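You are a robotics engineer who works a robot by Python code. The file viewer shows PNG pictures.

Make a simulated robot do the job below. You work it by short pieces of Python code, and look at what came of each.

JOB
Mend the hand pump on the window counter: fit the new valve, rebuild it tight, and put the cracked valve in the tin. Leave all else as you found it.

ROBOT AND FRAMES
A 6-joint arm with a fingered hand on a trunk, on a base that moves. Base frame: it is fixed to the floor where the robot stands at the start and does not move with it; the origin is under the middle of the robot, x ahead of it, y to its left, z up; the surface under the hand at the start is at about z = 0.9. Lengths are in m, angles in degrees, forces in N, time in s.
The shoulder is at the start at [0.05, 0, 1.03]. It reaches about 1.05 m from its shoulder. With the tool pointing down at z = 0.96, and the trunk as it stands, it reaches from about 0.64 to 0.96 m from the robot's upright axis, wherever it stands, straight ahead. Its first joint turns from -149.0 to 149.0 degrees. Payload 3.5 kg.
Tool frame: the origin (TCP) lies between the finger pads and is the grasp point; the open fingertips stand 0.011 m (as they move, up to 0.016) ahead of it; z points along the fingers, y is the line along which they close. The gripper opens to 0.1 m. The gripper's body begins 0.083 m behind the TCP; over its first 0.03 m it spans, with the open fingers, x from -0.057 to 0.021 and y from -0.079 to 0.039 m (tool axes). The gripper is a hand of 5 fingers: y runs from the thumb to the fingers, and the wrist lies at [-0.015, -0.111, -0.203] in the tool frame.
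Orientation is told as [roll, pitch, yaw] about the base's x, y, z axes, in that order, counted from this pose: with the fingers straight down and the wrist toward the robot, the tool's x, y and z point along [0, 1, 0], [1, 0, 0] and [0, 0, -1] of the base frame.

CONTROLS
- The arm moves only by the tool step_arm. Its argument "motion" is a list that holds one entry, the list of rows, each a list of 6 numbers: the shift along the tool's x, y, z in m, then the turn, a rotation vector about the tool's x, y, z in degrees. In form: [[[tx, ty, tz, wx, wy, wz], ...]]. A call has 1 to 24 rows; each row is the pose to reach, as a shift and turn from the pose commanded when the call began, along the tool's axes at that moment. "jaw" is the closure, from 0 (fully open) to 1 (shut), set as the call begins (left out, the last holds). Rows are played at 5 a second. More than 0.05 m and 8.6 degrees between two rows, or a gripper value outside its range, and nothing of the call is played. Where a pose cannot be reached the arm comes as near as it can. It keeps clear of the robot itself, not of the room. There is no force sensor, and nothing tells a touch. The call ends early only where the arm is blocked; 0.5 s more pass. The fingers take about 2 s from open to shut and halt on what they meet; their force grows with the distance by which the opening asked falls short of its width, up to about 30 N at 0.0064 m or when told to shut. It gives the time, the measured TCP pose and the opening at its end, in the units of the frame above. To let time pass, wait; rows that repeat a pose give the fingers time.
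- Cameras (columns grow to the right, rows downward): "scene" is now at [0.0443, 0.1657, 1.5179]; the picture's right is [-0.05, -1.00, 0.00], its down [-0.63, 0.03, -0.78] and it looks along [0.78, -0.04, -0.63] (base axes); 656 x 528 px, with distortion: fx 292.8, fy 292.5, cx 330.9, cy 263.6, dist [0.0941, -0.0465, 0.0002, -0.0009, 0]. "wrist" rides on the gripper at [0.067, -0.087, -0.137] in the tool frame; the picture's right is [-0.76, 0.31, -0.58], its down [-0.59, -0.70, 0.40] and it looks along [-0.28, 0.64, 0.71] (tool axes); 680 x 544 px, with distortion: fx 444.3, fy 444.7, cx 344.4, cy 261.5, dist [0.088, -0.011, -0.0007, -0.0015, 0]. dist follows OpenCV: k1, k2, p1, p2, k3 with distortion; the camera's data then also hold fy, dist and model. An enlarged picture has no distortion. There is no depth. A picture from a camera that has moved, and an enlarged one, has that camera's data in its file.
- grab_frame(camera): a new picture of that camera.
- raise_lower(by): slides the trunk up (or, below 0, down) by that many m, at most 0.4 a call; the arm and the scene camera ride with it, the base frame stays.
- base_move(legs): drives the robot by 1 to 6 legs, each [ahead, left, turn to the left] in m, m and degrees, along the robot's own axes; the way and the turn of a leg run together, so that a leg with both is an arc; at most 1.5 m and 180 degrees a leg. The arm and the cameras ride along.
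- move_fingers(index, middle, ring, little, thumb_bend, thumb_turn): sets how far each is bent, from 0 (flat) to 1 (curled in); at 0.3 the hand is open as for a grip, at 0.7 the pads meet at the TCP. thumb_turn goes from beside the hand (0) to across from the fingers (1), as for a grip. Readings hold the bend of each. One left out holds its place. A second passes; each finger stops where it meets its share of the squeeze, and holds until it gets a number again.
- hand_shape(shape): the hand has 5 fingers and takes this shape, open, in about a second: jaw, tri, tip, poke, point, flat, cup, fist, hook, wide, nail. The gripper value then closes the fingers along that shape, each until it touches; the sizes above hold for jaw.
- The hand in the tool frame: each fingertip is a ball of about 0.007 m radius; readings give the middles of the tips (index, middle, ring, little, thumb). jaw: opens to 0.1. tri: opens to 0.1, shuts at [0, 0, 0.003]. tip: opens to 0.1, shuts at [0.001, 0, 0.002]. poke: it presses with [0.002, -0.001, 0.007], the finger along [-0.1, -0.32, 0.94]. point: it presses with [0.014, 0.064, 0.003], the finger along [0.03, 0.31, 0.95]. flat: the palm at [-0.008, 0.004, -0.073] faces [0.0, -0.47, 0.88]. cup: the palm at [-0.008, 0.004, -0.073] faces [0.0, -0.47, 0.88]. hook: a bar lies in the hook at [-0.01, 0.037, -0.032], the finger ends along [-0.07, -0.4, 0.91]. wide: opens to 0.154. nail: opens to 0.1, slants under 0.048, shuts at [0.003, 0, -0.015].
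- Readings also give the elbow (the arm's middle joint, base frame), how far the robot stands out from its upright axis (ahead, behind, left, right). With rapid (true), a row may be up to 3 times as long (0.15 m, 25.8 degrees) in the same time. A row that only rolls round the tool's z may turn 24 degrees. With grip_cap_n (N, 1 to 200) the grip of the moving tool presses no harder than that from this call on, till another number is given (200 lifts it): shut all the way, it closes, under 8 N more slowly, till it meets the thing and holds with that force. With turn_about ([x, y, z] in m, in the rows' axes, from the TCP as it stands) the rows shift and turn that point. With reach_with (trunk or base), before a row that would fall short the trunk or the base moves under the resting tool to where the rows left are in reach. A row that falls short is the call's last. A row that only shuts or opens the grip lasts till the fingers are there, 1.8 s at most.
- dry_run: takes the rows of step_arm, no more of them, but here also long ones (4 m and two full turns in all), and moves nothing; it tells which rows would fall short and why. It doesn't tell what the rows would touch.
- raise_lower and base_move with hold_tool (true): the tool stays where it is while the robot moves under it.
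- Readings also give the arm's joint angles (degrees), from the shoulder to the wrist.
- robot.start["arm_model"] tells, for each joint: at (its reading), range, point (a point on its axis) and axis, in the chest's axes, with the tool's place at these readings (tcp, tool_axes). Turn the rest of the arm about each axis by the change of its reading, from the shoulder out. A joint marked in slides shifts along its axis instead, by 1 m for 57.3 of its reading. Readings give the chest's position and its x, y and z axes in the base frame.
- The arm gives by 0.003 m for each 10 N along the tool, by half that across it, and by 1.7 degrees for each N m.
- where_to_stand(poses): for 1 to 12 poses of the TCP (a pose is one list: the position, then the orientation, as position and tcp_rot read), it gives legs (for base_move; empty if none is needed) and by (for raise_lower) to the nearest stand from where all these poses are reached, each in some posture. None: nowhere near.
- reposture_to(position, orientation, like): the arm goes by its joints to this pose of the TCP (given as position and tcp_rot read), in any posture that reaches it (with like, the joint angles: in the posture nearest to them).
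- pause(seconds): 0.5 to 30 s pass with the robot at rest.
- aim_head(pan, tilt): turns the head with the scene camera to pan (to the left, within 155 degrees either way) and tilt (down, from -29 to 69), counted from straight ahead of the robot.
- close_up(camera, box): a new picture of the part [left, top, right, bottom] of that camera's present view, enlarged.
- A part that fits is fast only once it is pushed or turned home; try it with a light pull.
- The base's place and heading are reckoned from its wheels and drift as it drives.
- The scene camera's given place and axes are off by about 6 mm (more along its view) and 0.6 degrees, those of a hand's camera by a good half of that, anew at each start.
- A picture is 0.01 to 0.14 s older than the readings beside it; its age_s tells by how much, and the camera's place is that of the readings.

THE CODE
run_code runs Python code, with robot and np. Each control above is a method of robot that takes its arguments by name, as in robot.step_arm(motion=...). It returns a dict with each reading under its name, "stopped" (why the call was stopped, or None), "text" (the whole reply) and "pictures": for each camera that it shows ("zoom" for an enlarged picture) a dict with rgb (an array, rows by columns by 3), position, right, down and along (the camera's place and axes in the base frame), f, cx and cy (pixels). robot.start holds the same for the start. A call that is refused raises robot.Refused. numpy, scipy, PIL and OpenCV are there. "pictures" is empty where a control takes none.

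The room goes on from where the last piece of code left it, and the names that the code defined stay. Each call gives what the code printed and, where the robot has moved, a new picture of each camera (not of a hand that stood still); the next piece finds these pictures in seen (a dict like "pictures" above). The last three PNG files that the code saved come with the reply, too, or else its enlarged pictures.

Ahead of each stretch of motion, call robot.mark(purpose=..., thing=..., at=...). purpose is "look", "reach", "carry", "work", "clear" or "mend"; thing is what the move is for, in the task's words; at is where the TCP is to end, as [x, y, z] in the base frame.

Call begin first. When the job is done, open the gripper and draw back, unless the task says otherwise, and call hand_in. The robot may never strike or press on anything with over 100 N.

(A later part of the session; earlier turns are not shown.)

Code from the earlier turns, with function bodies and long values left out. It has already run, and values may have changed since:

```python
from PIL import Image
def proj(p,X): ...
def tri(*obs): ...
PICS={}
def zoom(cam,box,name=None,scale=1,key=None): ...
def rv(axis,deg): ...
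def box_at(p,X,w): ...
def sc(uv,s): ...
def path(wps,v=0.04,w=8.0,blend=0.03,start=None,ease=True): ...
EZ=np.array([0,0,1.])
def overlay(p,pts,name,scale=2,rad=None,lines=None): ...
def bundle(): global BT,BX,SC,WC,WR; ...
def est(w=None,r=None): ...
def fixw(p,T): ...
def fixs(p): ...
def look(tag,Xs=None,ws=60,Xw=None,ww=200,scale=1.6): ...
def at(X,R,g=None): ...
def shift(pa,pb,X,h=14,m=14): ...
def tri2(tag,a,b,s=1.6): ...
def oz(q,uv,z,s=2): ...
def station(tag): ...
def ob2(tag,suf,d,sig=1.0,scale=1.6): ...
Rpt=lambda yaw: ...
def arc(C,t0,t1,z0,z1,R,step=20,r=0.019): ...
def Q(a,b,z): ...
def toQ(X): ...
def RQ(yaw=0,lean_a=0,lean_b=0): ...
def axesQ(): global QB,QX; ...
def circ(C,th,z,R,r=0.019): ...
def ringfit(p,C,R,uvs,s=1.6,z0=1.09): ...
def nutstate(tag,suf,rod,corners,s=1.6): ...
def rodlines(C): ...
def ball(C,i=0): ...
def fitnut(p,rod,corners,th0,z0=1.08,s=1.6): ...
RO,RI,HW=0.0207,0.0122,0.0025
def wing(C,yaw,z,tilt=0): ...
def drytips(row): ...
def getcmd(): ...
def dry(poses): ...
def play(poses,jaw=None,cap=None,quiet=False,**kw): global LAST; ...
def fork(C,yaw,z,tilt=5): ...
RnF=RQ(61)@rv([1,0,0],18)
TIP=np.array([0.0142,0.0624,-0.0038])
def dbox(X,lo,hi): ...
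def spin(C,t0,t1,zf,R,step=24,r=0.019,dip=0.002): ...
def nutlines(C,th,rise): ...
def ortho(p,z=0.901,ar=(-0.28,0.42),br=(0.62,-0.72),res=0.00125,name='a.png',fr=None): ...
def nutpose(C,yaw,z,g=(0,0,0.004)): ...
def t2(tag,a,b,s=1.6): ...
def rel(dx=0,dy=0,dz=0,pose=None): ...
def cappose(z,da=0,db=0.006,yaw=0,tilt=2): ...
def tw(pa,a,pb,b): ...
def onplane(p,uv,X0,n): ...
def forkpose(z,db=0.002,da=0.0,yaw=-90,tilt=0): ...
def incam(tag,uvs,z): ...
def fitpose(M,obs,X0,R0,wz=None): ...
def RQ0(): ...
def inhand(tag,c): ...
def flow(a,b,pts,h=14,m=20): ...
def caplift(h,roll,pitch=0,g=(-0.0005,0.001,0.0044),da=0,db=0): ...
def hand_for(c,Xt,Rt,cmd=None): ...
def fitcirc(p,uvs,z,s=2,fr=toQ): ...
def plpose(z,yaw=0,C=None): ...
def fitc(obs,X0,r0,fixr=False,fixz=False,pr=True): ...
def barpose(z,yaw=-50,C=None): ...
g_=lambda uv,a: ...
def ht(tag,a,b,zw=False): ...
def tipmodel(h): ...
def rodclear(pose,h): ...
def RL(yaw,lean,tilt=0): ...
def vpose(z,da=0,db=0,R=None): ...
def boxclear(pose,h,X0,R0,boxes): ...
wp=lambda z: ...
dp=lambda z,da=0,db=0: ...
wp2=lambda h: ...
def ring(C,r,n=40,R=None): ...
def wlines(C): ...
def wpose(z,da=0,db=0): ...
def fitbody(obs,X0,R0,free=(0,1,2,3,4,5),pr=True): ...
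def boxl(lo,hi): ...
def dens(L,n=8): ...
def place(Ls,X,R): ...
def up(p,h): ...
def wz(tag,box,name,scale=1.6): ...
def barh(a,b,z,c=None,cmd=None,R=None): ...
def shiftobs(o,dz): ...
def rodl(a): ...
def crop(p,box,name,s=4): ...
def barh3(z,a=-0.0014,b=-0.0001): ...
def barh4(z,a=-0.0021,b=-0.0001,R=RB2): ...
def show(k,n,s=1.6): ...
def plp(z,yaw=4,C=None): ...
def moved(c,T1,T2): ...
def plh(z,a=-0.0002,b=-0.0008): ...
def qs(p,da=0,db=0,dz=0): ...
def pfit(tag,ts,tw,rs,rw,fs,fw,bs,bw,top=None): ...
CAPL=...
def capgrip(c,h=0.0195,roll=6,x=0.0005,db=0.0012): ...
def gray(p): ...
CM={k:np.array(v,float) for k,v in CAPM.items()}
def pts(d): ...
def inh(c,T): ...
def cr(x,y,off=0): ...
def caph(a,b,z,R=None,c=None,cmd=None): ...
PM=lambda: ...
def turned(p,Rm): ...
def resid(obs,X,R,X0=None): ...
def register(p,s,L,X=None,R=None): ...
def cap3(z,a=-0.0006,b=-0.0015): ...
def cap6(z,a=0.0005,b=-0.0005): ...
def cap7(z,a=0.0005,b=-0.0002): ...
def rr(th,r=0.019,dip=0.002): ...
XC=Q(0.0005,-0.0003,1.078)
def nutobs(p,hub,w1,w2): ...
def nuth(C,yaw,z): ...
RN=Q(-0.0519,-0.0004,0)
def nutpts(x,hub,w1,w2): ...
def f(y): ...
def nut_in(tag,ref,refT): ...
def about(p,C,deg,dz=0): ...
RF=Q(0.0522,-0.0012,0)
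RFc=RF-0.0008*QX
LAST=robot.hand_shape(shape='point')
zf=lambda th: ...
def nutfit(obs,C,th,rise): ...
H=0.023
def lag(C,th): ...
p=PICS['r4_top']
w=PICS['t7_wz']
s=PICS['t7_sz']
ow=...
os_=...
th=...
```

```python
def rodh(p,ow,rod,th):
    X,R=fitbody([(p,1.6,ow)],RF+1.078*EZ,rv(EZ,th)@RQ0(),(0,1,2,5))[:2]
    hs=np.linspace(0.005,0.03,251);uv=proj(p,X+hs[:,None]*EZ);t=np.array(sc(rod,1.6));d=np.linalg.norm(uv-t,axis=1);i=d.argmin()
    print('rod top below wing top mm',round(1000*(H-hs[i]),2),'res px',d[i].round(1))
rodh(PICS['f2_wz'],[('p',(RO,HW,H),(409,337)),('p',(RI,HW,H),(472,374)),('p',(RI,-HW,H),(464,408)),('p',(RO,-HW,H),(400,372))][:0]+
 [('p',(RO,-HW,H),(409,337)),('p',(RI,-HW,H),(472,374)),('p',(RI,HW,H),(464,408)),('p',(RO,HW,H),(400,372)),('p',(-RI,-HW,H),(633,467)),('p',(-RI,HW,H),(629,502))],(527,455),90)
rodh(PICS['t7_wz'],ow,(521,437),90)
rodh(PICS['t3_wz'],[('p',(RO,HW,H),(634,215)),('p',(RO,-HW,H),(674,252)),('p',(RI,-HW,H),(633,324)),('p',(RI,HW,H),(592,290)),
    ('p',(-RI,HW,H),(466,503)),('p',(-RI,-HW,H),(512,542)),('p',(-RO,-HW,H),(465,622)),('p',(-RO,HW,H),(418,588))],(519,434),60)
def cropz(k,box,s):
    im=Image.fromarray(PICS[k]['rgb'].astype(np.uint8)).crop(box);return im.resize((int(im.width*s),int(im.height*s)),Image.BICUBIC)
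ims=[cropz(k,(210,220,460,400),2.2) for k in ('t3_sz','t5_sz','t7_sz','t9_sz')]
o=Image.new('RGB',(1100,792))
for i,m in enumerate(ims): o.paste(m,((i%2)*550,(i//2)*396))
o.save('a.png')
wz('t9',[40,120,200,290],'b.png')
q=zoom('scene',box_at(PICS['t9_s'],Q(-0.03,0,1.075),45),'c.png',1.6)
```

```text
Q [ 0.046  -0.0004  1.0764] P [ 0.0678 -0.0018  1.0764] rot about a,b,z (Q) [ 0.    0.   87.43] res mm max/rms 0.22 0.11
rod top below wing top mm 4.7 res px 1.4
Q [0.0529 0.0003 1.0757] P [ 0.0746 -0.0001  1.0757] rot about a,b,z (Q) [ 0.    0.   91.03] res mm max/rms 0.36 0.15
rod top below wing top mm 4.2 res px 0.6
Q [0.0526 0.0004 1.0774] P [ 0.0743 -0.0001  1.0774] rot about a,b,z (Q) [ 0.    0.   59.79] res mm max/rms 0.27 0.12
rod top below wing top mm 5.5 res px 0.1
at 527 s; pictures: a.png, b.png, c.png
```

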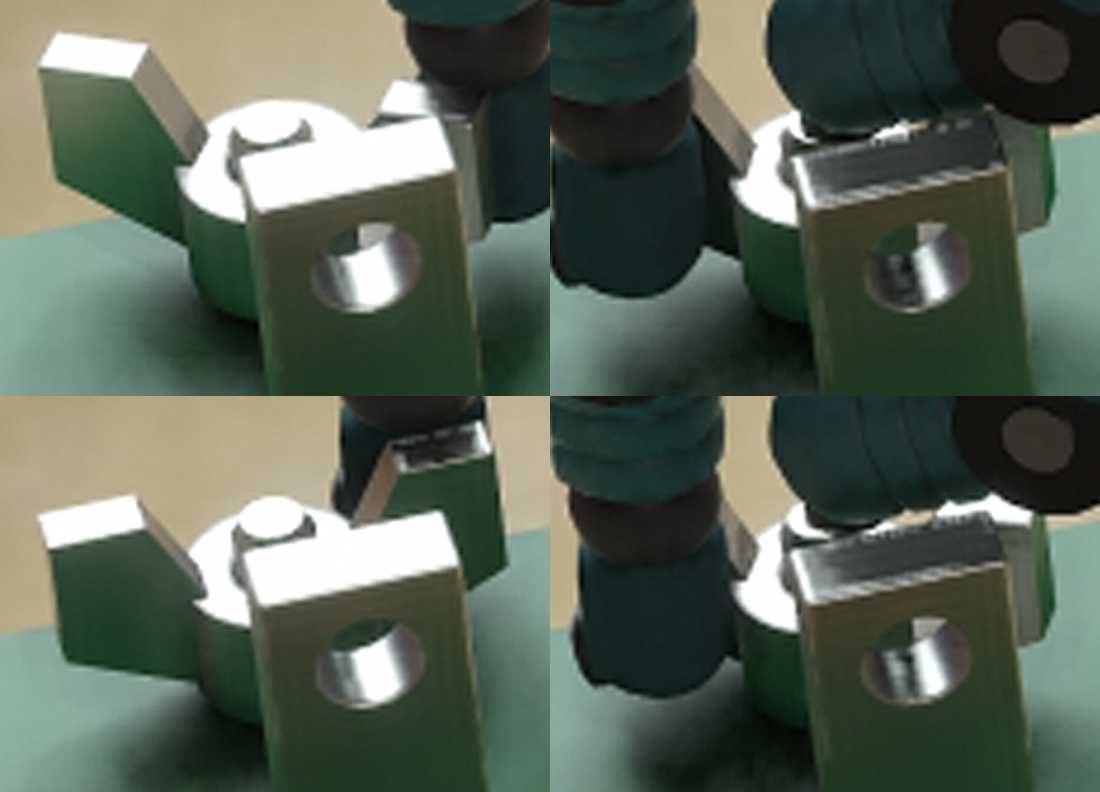

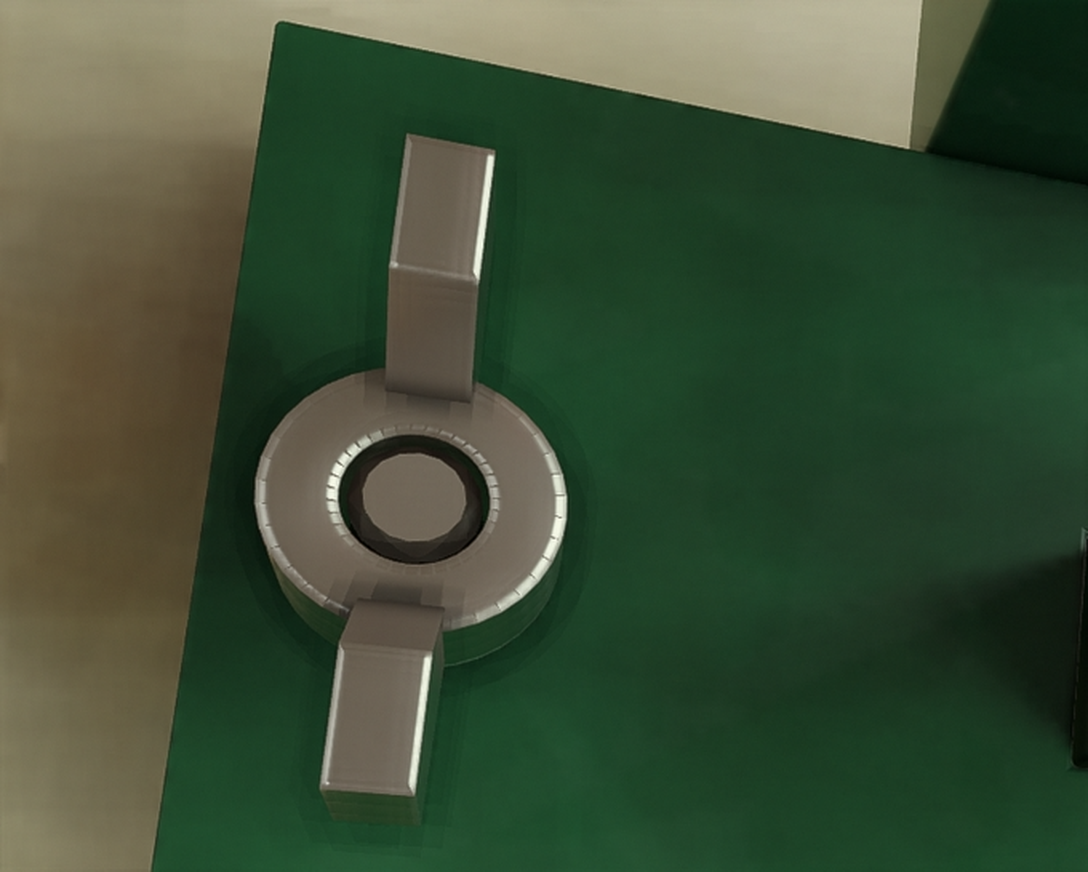

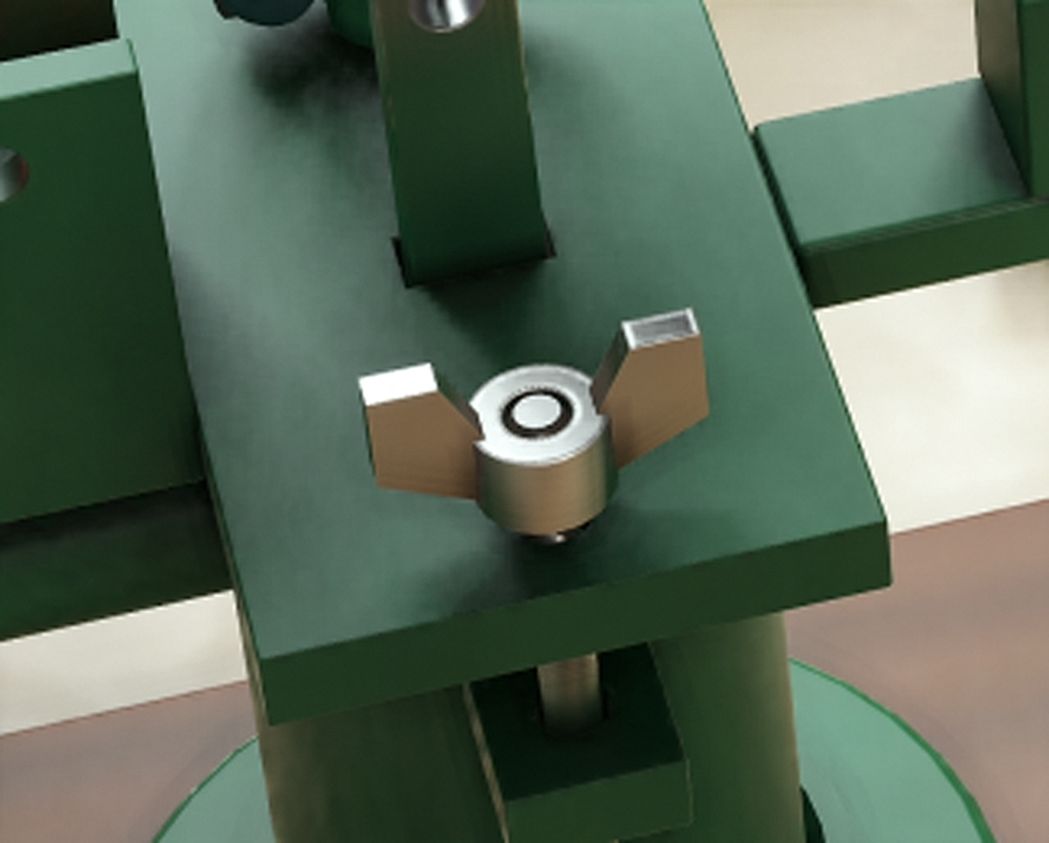

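```python
print(list(PICS.keys())[-90:])
PICS['t9_near']=fixs(q)
q=zoom('scene',box_at(PICS['t9_s'],Q(0,0,1.09),66),'a.png',1.6);PICS['t9_cap']=fixs(q)
overlay(PICS['t9_cap'],[],'a.png',1.6,lines=place(CAPL,XC,RQ0()))
print(CM)
```

```text
['u0_w', 'u0_sz', 'u0_wz', 'u1_s', 'u1_w', 'u1_wz', 'u2_s', 'u2_w', 'u2_wz', 'u3_s', 'u3_w', 'u3_sz', 'u3_wz', 'u4_s', 'u4_w', 'u4_wz', 'u5_s', 'u5_w', 'u5_wz', 'u6_s', 'u6_w', 'u6_wz', 'u7_s', 'u7_w', 'u7_sz', 'u7_wz', 'u8_s', 'u8_w', 'u8_wz', 'u9_s', 'u9_w', 'u9_sz', 'u9_wz', 'v10_s', 'v10_w', 'v10_sz', 'v10_wz', 'v11_s', 'v11_w', 'v11_sz', 'v11_wz', 'v12_s', 'v12_w', 'v12_sz', 'v12_wz', 'v13_s', 'v13_w', 'v13_sz', 'v13_wz', 'v14_s', 'v14_w', 'v14_sz', 'v14_wz', 't1_s', 't1_w', 't1_sz', 't1_wz', 't2_s', 't2_w', 't2_sz', 't2_wz', 't3_s', 't3_w', 't3_sz', 't3_wz', 't4_s', 't4_w', 't4_sz', 't4_wz', 't5_s', 't5_w', 't5_sz', 't5_wz', 't6_s', 't6_w', 't6_sz', 't6_wz', 't7_s', 't7_w', 't7_sz', 't7_wz', 't8_s', 't8_w', 't8_sz', 't8_wz', 't9_s', 't9_w', 't9_sz', 't9_wz', 't9_wzb']
{'FR': array([ 0.0656, -0.0396, -0.0003]), 'FL': array([ 0.0656,  0.0396, -0.0003]), 'FLb': array([ 0.0656,  0.0396, -0.0117]), 'NR': array([-0.0656, -0.0396, -0.0003]), 'NRb': array([-0.0656, -0.0396, -0.0117]), 'NL': array([-0.0656,  0.0396, -0.0003]), 'NLb': array([-0.0656,  0.0396, -0.0117]), 'kIF': array([0.0191, 0.0403, 0.0577]), 'kOF': array([0.0191, 0.0756, 0.0577]), 'kOFb': array([ 0.0191,  0.0756, -0.0117]), 'kIFb': array([ 0.0191,  0.0403, -0.0117]), 'pFO': array([ 0.0136, -0.0845,  0.0357]), 'pNO': array([-0.0136, -0.0845,  0.0357]), 'pNI': array([-0.0136, -0.0735,  0.0357]), 'pFI': array([ 0.0136, -0.0735,  0.0357]), 'HF': array([0.052, 0.   , 0.   ]), 'HN': array([-0.052,  0.   ,  0.   ]), 'kON': array([-0.0191,  0.0756,  0.0577]), 'kIN': array([-0.0191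,  0.0403,  0.0577]), 'sFL': array([0.005 , 0.0103, 0.    ]), 'sFR': array([ 0.005 , -0.0103,  0.    ]), 'sNL': array([-0.005 ,  0.0103,  0.    ]), 'sNR': array([-0.005 , -0.0103,  0.    ])}
at 527 s; pictures: a.png
```

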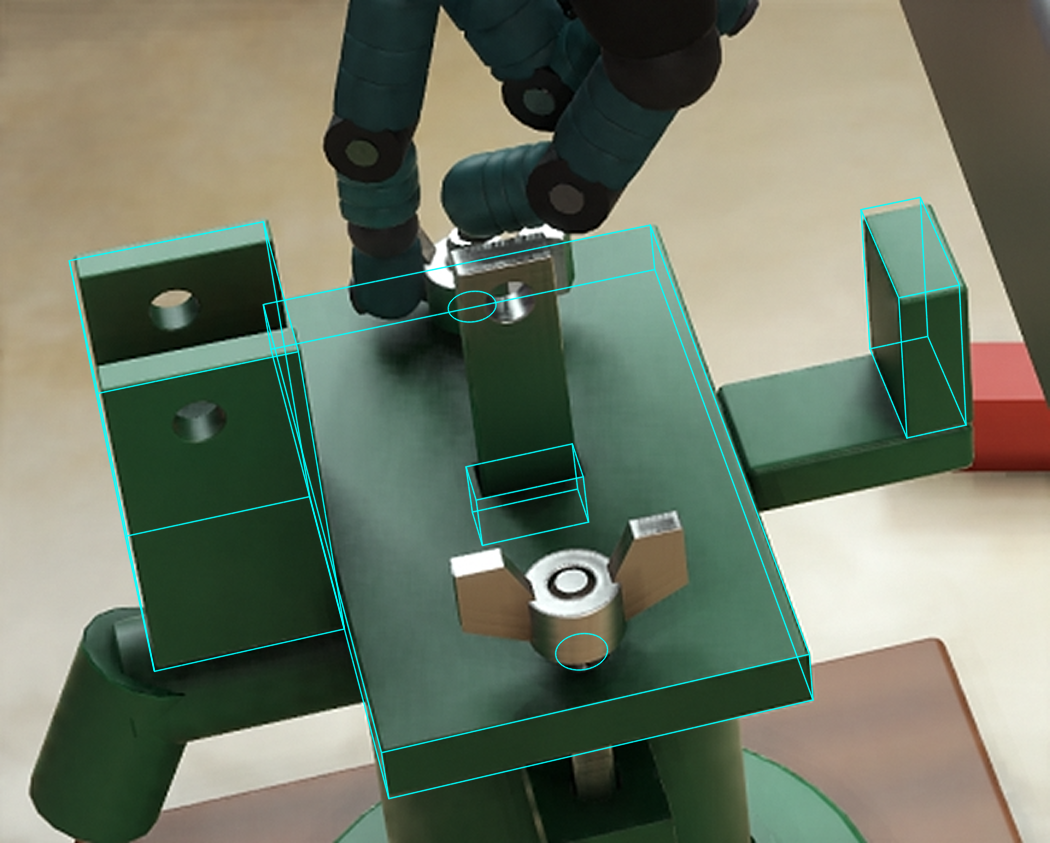

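```python
for k in ['u0_sz','u3_sz','u7_sz','u9_sz','v10_sz','v11_sz','v12_sz','v14_sz']:
    if k in PICS: print(k,PICS[k]['f'],(proj(PICS[k],np.array([Q(-0.0656,-0.0396,1.078),Q(-0.0656,0.0396,1.078),Q(0.0656,-0.0396,1.078)]))*1.6).round())
print(list(PICS.keys())[-130:-90])
overlay(PICS['r4_top'],[],'b.png',1.6,lines=[])
overlay(PICS['v10_sz'],[],'a.png',1.6,lines=place(CAPL,XC,RQ0()))
```

```text
u0_sz 3768.3 [[909. 765.]
 [361. 891.]
 [704. 213.]]
u3_sz 4540.3 [[890. 600.]
 [229. 752.]
 [644. -66.]]
u7_sz 4540.3 [[ 890.  526.]
 [ 229.  677.]
 [ 644. -140.]]
u9_sz 4540.3 [[ 890.  526.]
 [ 229.  677.]
 [ 644. -140.]]
v10_sz 4540.3 [[ 1525. -1302.]
 [  864. -1150.]
 [ 1278. -1968.]]
v11_sz 4540.3 [[1064. 1157.]
 [ 403. 1309.]
 [ 818.  492.]]
v12_sz 4540.3 [[1064. 1095.]
 [ 403. 1247.]
 [ 818.  429.]]
v14_sz 4540.3 [[1064. 1095.]
 [ 403. 1247.]
 [ 818.  429.]]
['ca1_wz', 'ca2_s', 'ca2_w', 'ca2_wza', 'ca3_s', 'ca3_w', 'ca3_sz', 'ca3_wzb', 'ca3_sz2', 'ca4_s', 'ca4_w', 'ca4_sz', 'ca4_wzb', 'ca4_sz2', 'ca4_wzc', 'ca5_s', 'ca5_w', 'ca5_sz', 'ca5_wzb', 'ca5_wzc', 'ca5_sz2', 'ca6_s', 'ca6_w', 'ca6_sz', 'ca6_wzb', 'ca7_s', 'ca7_w', 'ca7_sz', 'ca7_wzb', 'ca8_s', 'ca8_w', 'ca8_sz', 'ca8_wzb', 'ca9_s', 'ca9_w', 'ca9_sz', 'ca9_wzb', 'u0_s', 'u0_w', 'u0_sz']
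at 527 s; pictures: b.png, a.png
```

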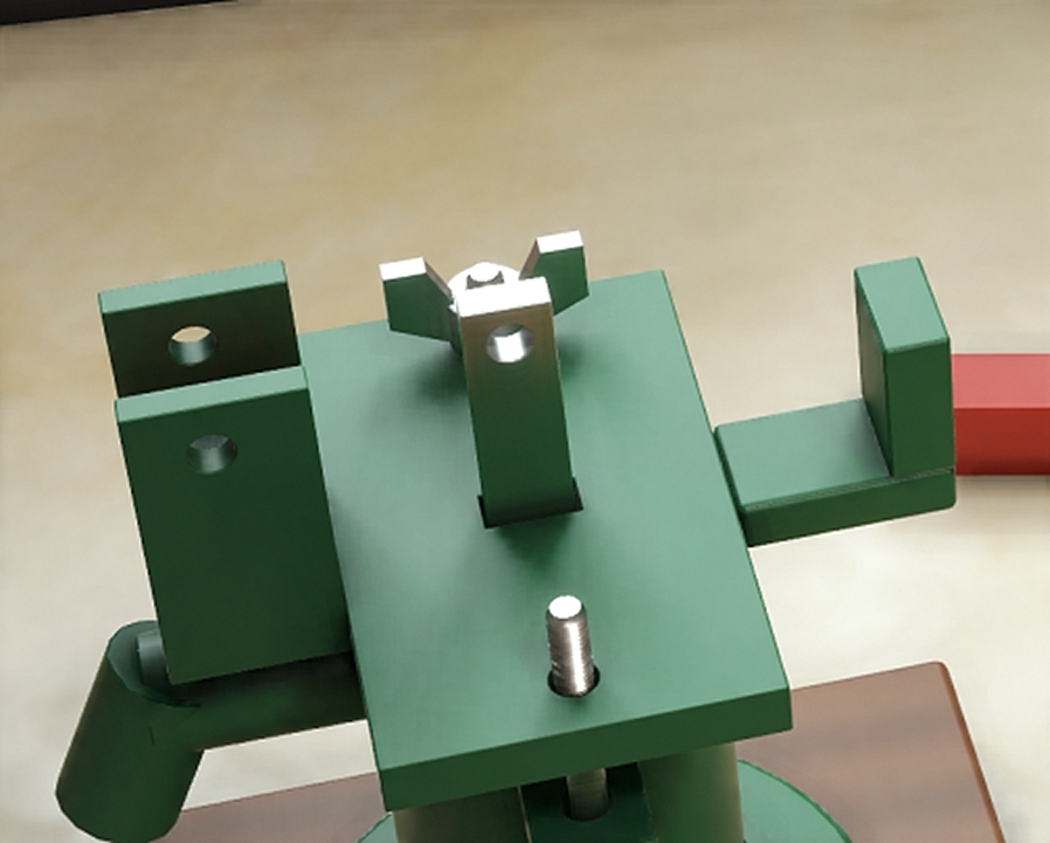

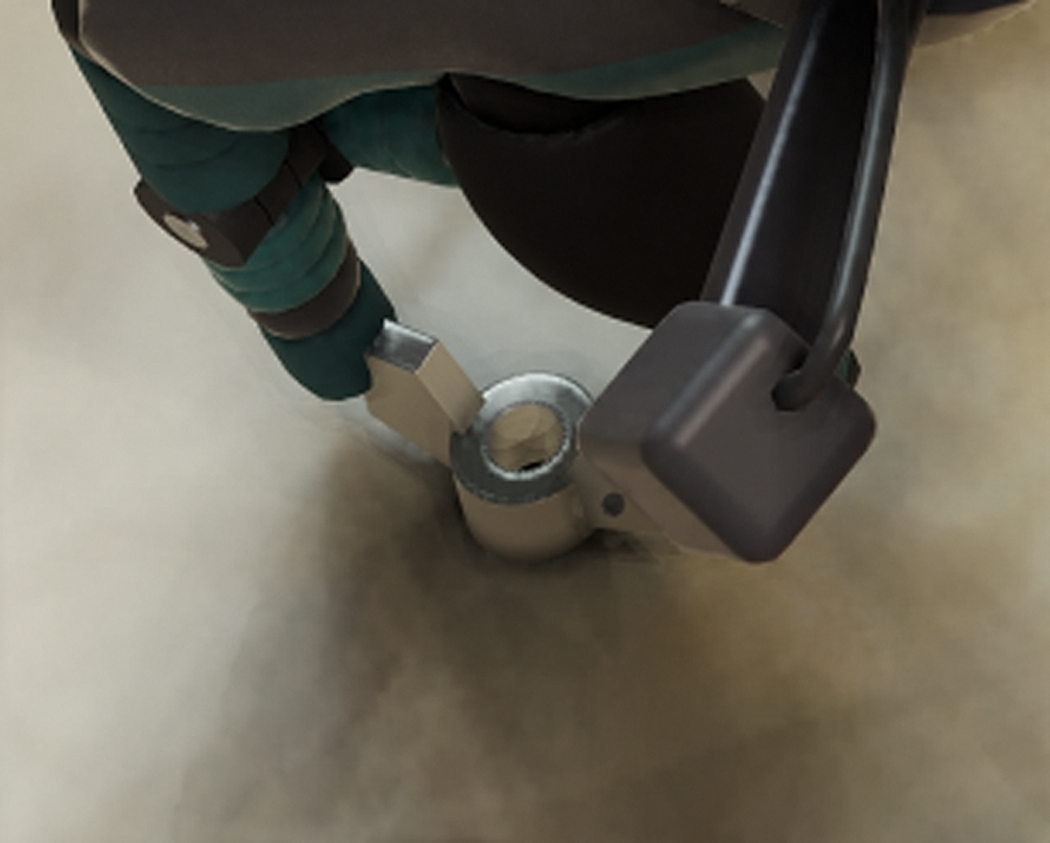

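```python
L=place(CAPL,XC,RQ0())+nutlines(RN,89,0.005)
overlay(PICS['u9_sz'],[],'a.png',1.6,lines=L)
q=zoom('scene',box_at(PICS['t9_s'],Q(-0.052,0,1.09),40),'b.png',1.6);PICS['t9_near']=fixs(q)
overlay(PICS['t9_near'],[],'b.png',1.6,lines=L)
overlay(PICS['u0_sz'],[],'c.png',1.6,lines=place(CAPL,XC,RQ0()))
```

```text
at 527 s; pictures: a.png, b.png, c.png
```

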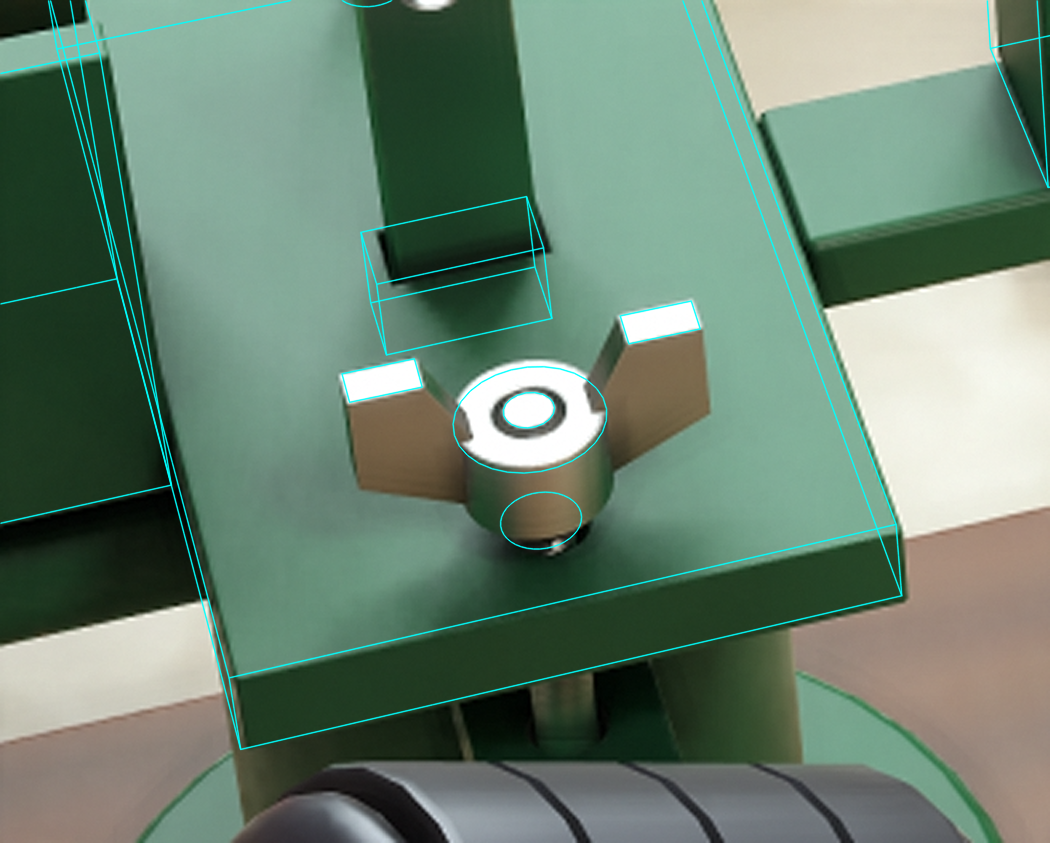

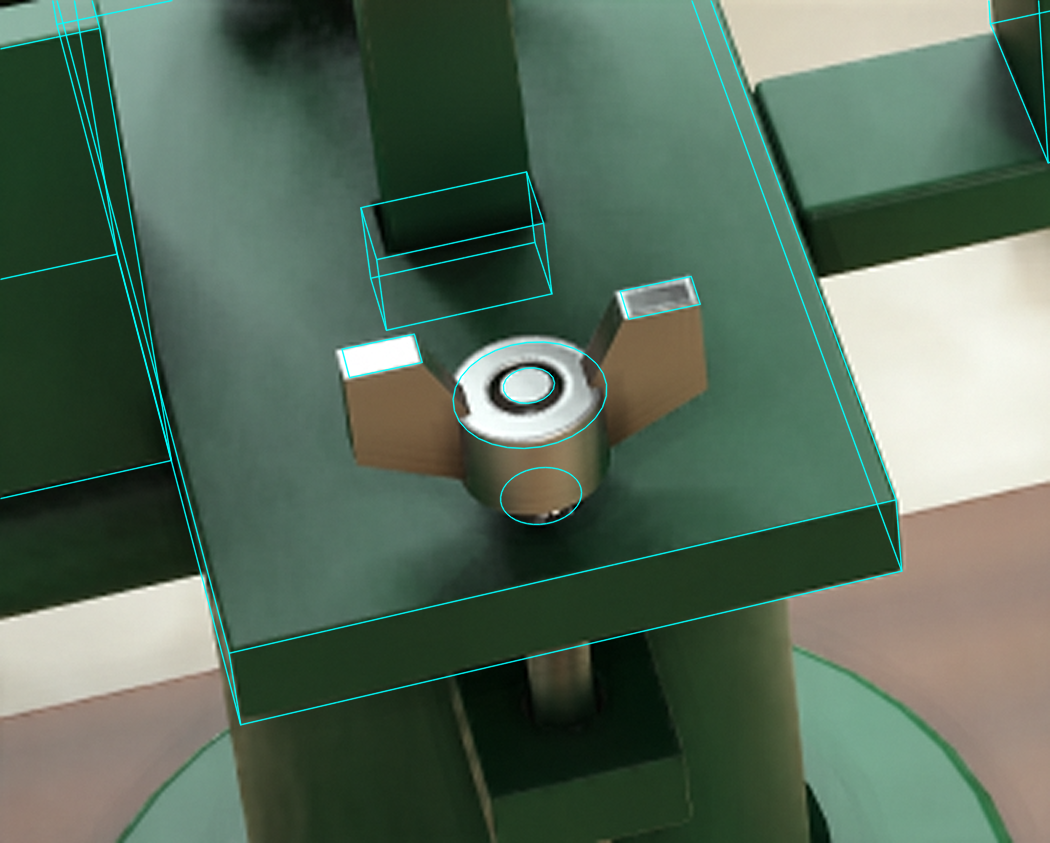

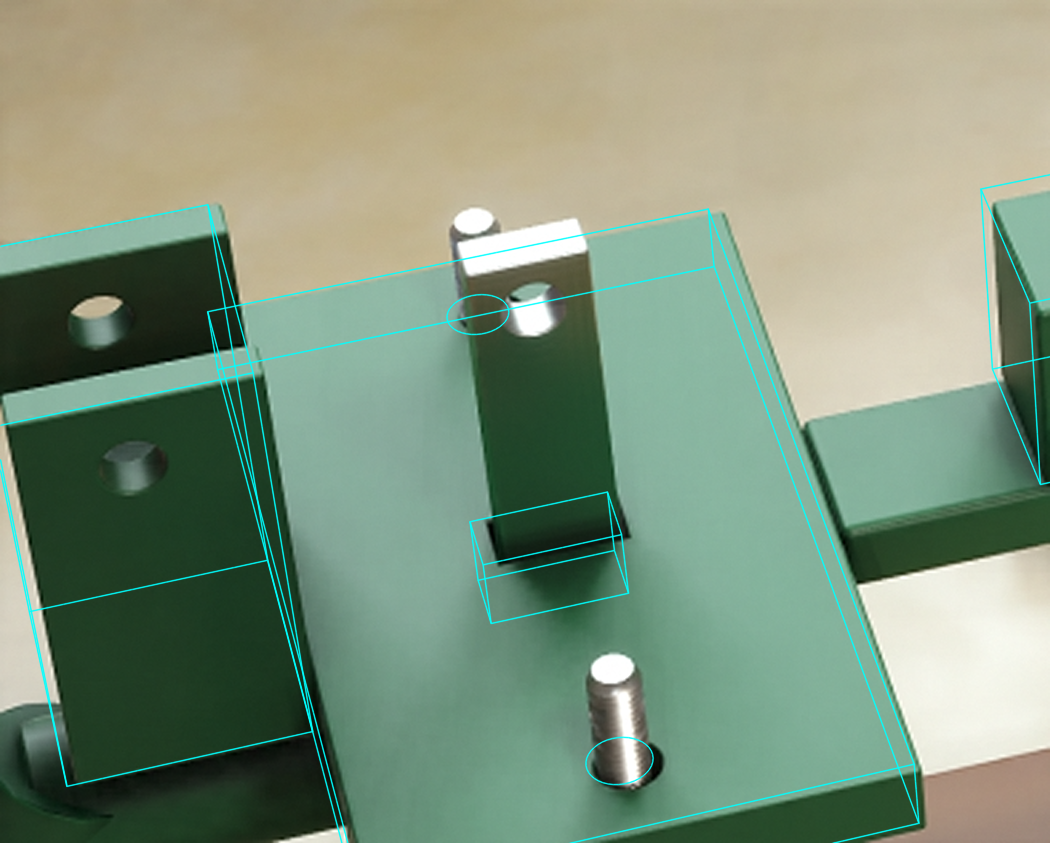

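```python
for t1 in (-1734,-1750,-1766):
    play(spin(RFc,th,t1,lambda t:1.0900,RnF,step=10,r=0.0162,dip=0.0),quiet=True);th=t1
    l=lag(RF,th)
    if l>25 or np.linalg.norm((np.array(LAST['fingertips'][0])-TIP)[:2])>0.0035: break
T=look('t10',Xs=RF+1.10*EZ,ws=40,Xw=RF+1.10*EZ,ww=200)
q=zoom('scene',box_at(PICS['t10_s'],Q(-0.052,0,1.09),40),'c.png',1.6);PICS['t10_near']=fixs(q)
overlay(PICS['t10_near'],[],'c.png',1.6,lines=L)
```

```text
cmd -1734 lag 18 r 0.0178 z 1.0905 tip [0.6 0.3 0.1] arm [ 3.3  0.1 -0.7]
  cmd -1750 lag 13 r 0.0192 z 1.0897 tip [-0.6  2.5  0. ] arm [ 3.2  1.1 -0.8]
  cmd -1766 lag 14 r 0.0173 z 1.0906 tip [-0.1  0.5 -1.2] arm [ 2.1  2.  -0.1]
est-cmd mm [-0.5  3.3 -0. ] deg [0.19 0.11 0.74] scene cam [0.0729 0.2781 1.6872]
at 530 s; pictures: scene, wrist, a.png, b.png, c.png
```

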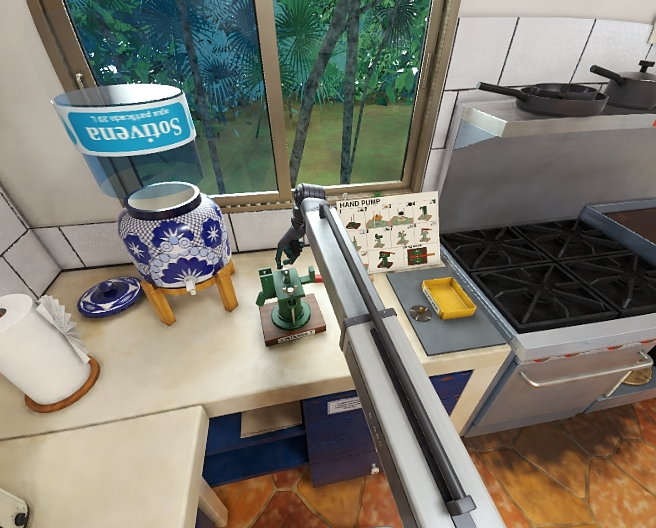

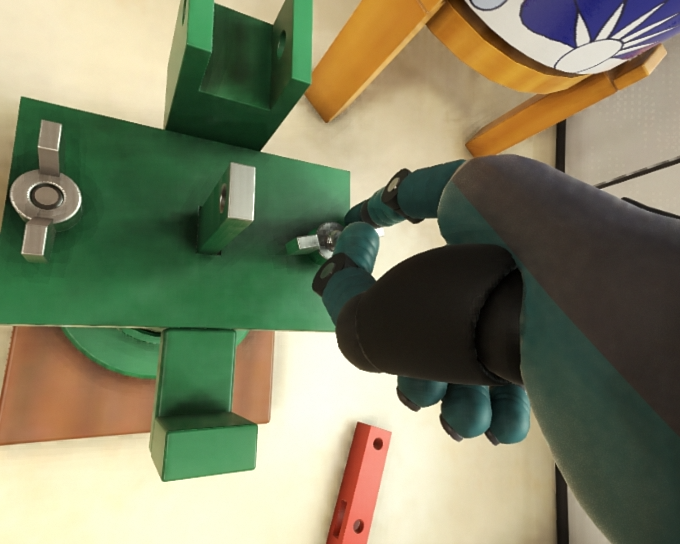

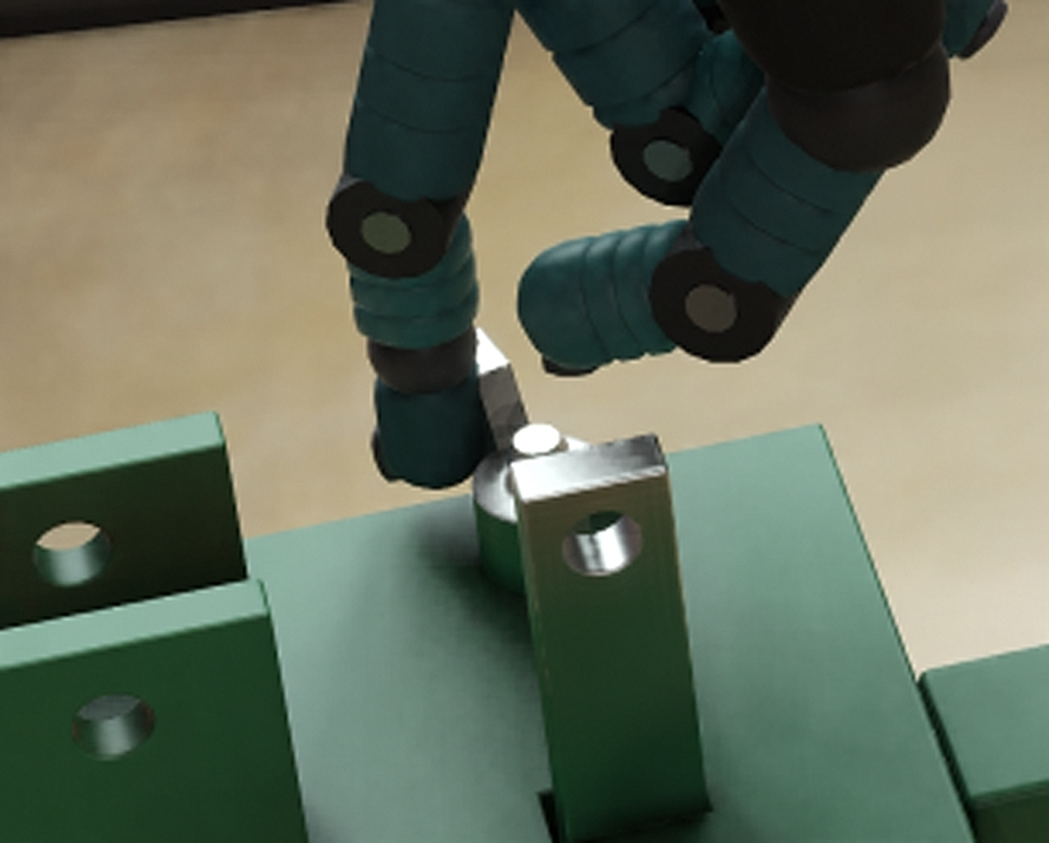

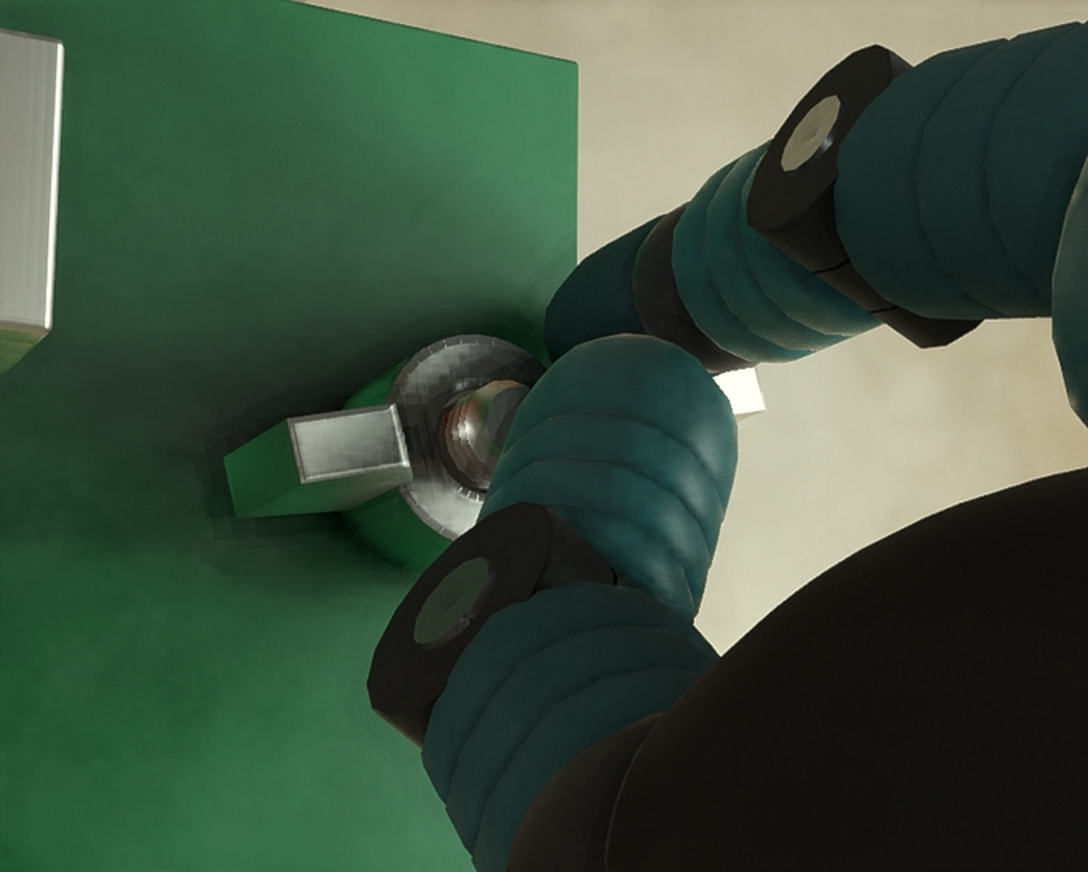

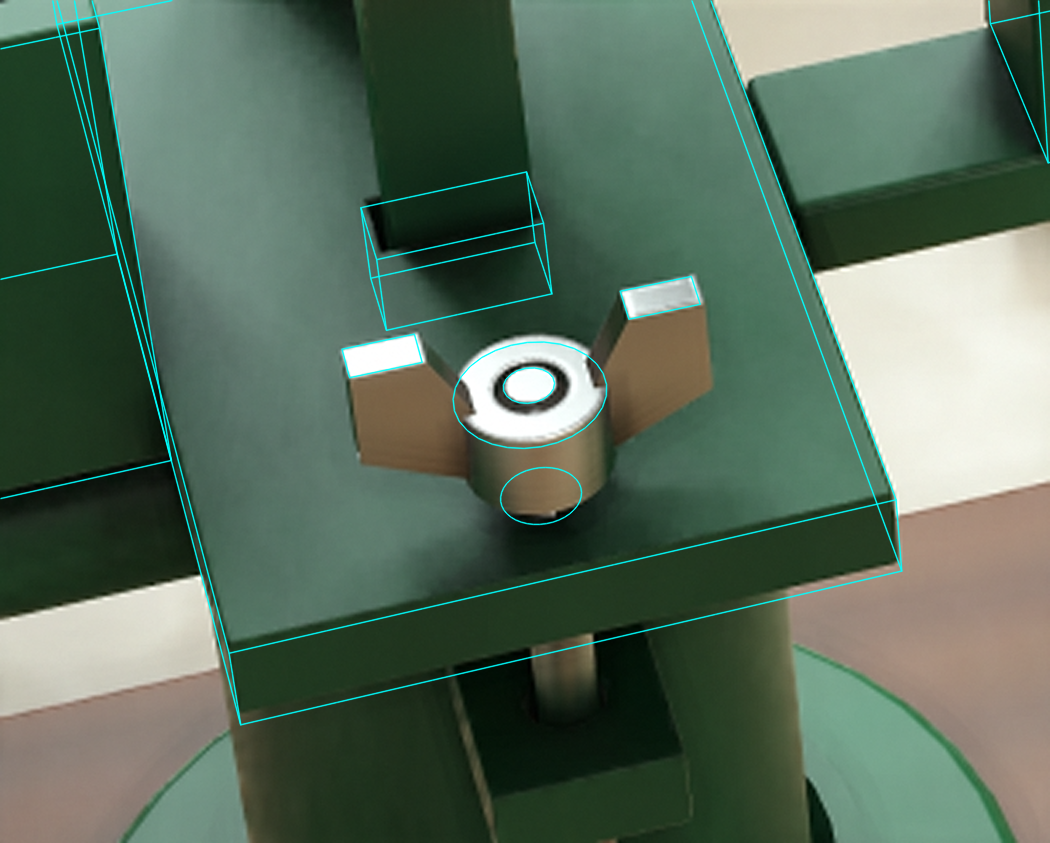

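```python
robot.mark(purpose='mend',thing='far wing nut',at=[float(x) for x in circ(RFc,-1524,1.090,RnF,0.0172)[0]])
play(spin(RFc,th,-1524,lambda t:1.0900,RnF,step=22,r=0.0172,dip=0.0005),quiet=True);th=-1524
lag(RF,th)
T=look('t11',Xs=RF+1.10*EZ,ws=40,Xw=RF+1.10*EZ,ww=200)
q=zoom('scene',box_at(PICS['t11_s'],Q(-0.052,0,1.09),40),'c.png',1.6);PICS['t11_near']=fixs(q)
overlay(PICS['t11_near'],[],'c.png',1.6,lines=L)
```

```text
cmd -1524 lag -12 r 0.0253 z 1.0877 tip [-2.1 -6.5  3.4] arm [ 0.2 -0.9  1.6]
est-cmd mm [-0.2 -0.9 -0.6] deg [0.19 0.09 0.43] scene cam [0.0733 0.2771 1.6872]
at 534 s; pictures: scene, wrist, a.png, b.png, c.png
```

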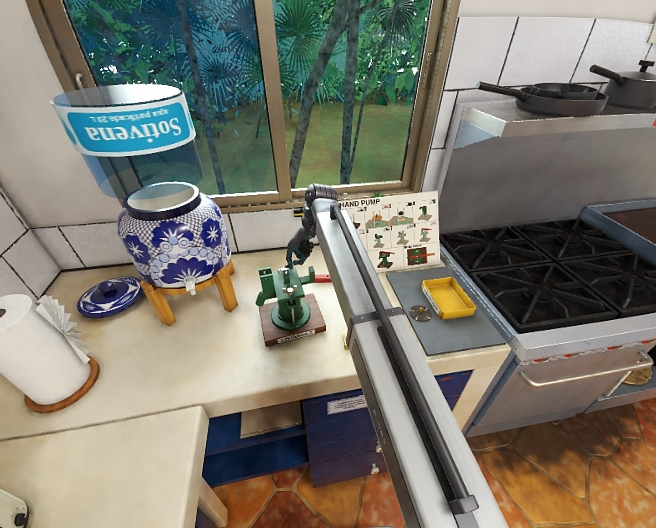

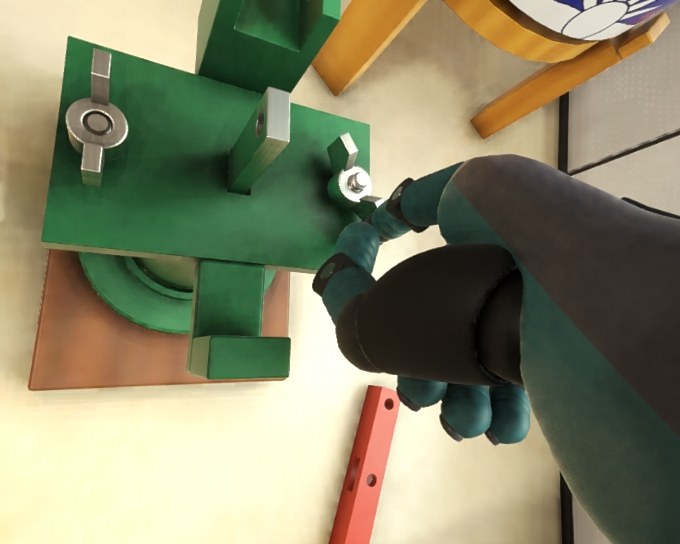

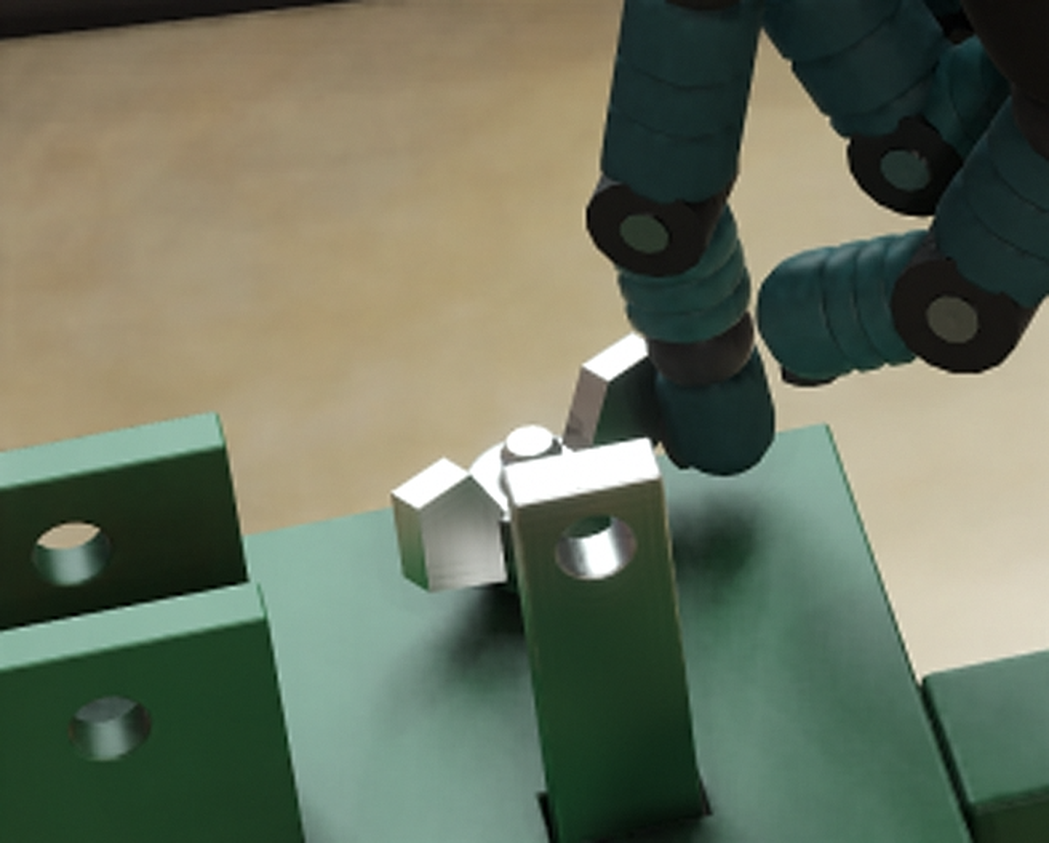

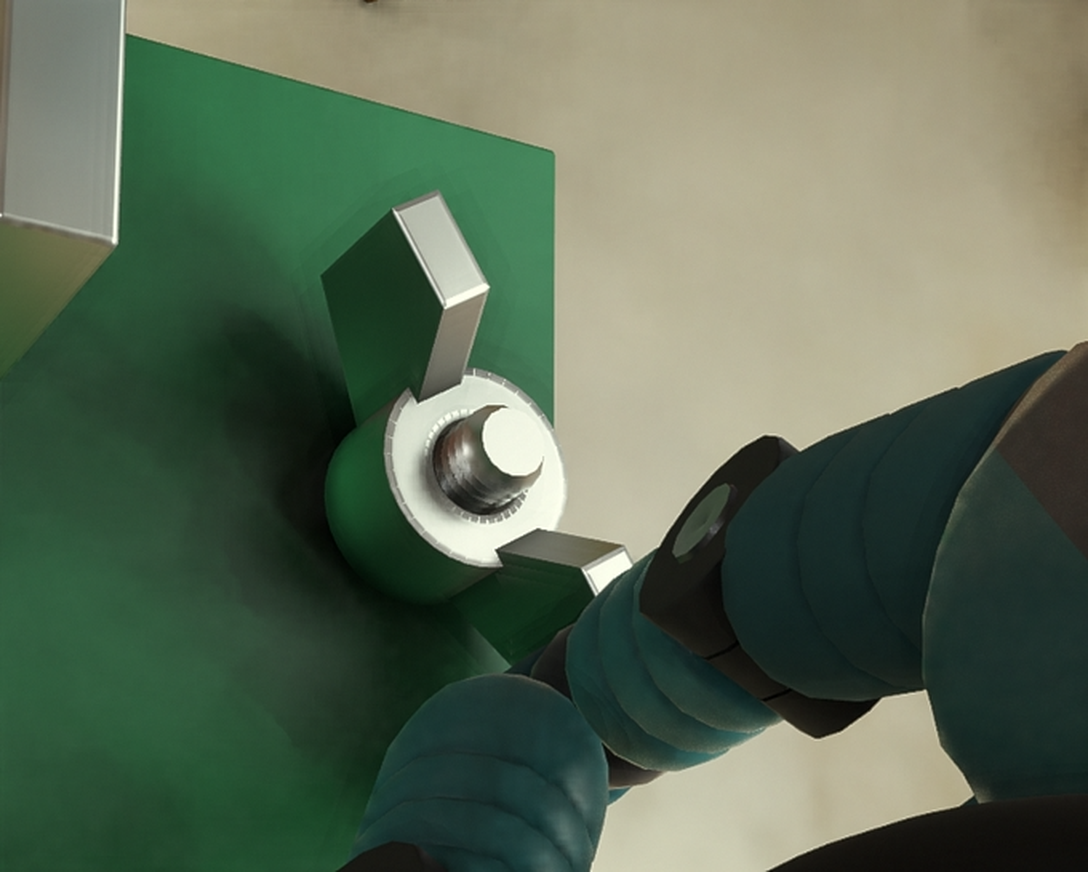

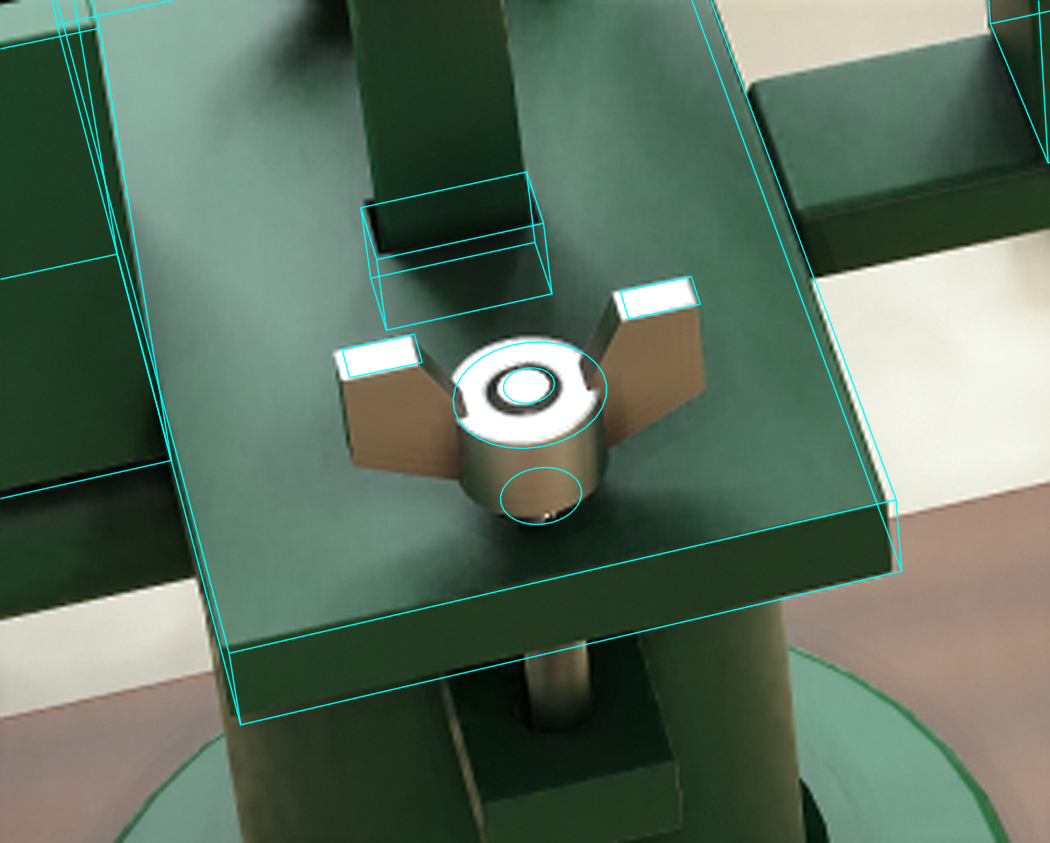

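```python
RnN=RQ(32)@rv([1,0,0],18);RNc=RN-0.0008*QX
zn=lambda t:1.0897+min(0.006,max(0,0.006-0.00125*(122-t)/360))
ent=circ(RNc,150,zn(150),RnN,0.018)
robot.mark(purpose='reach',thing='near wing nut',at=[float(x) for x in ent[0]])
ps=path([circ(RFc,-1534,1.100,RnF,0.020),circ(RFc,-1545,1.152,RnF,0.020),circ(RNc,165,1.152,RnN,0.018),circ(RNc,160,1.110,RnN,0.018),ent],v=0.025,blend=[0.004,0.025,0.025,0.004])
print(len(ps))
play(ps);lag(RN,150)
T=look('t12',Xs=RN+1.10*EZ,ws=40,Xw=RN+1.10*EZ,ww=200)
```

```text
12
Traceback (most recent call last):
  File "code264", line 7, in <module>
    play(ps);lag(RN,150)
    ~~~~^^^^
  File "code58", line 24, in play
    if 'every row' not in t: raise RuntimeError('not played: '+t)
                             ^^^^^^^^^^^^^^^^^^^^^^^^^^^^^^^^^^^^
RuntimeError: not played: would fall short: row 2, 3 (row 2: the arm would meet the robot's body; short by 0.026 m and 0.0 degrees; another posture of the arm reaches the last pose; with reach_with the robot looks for a place from which the rows are in reach)
at 534 s; pictures: scene, wrist
```

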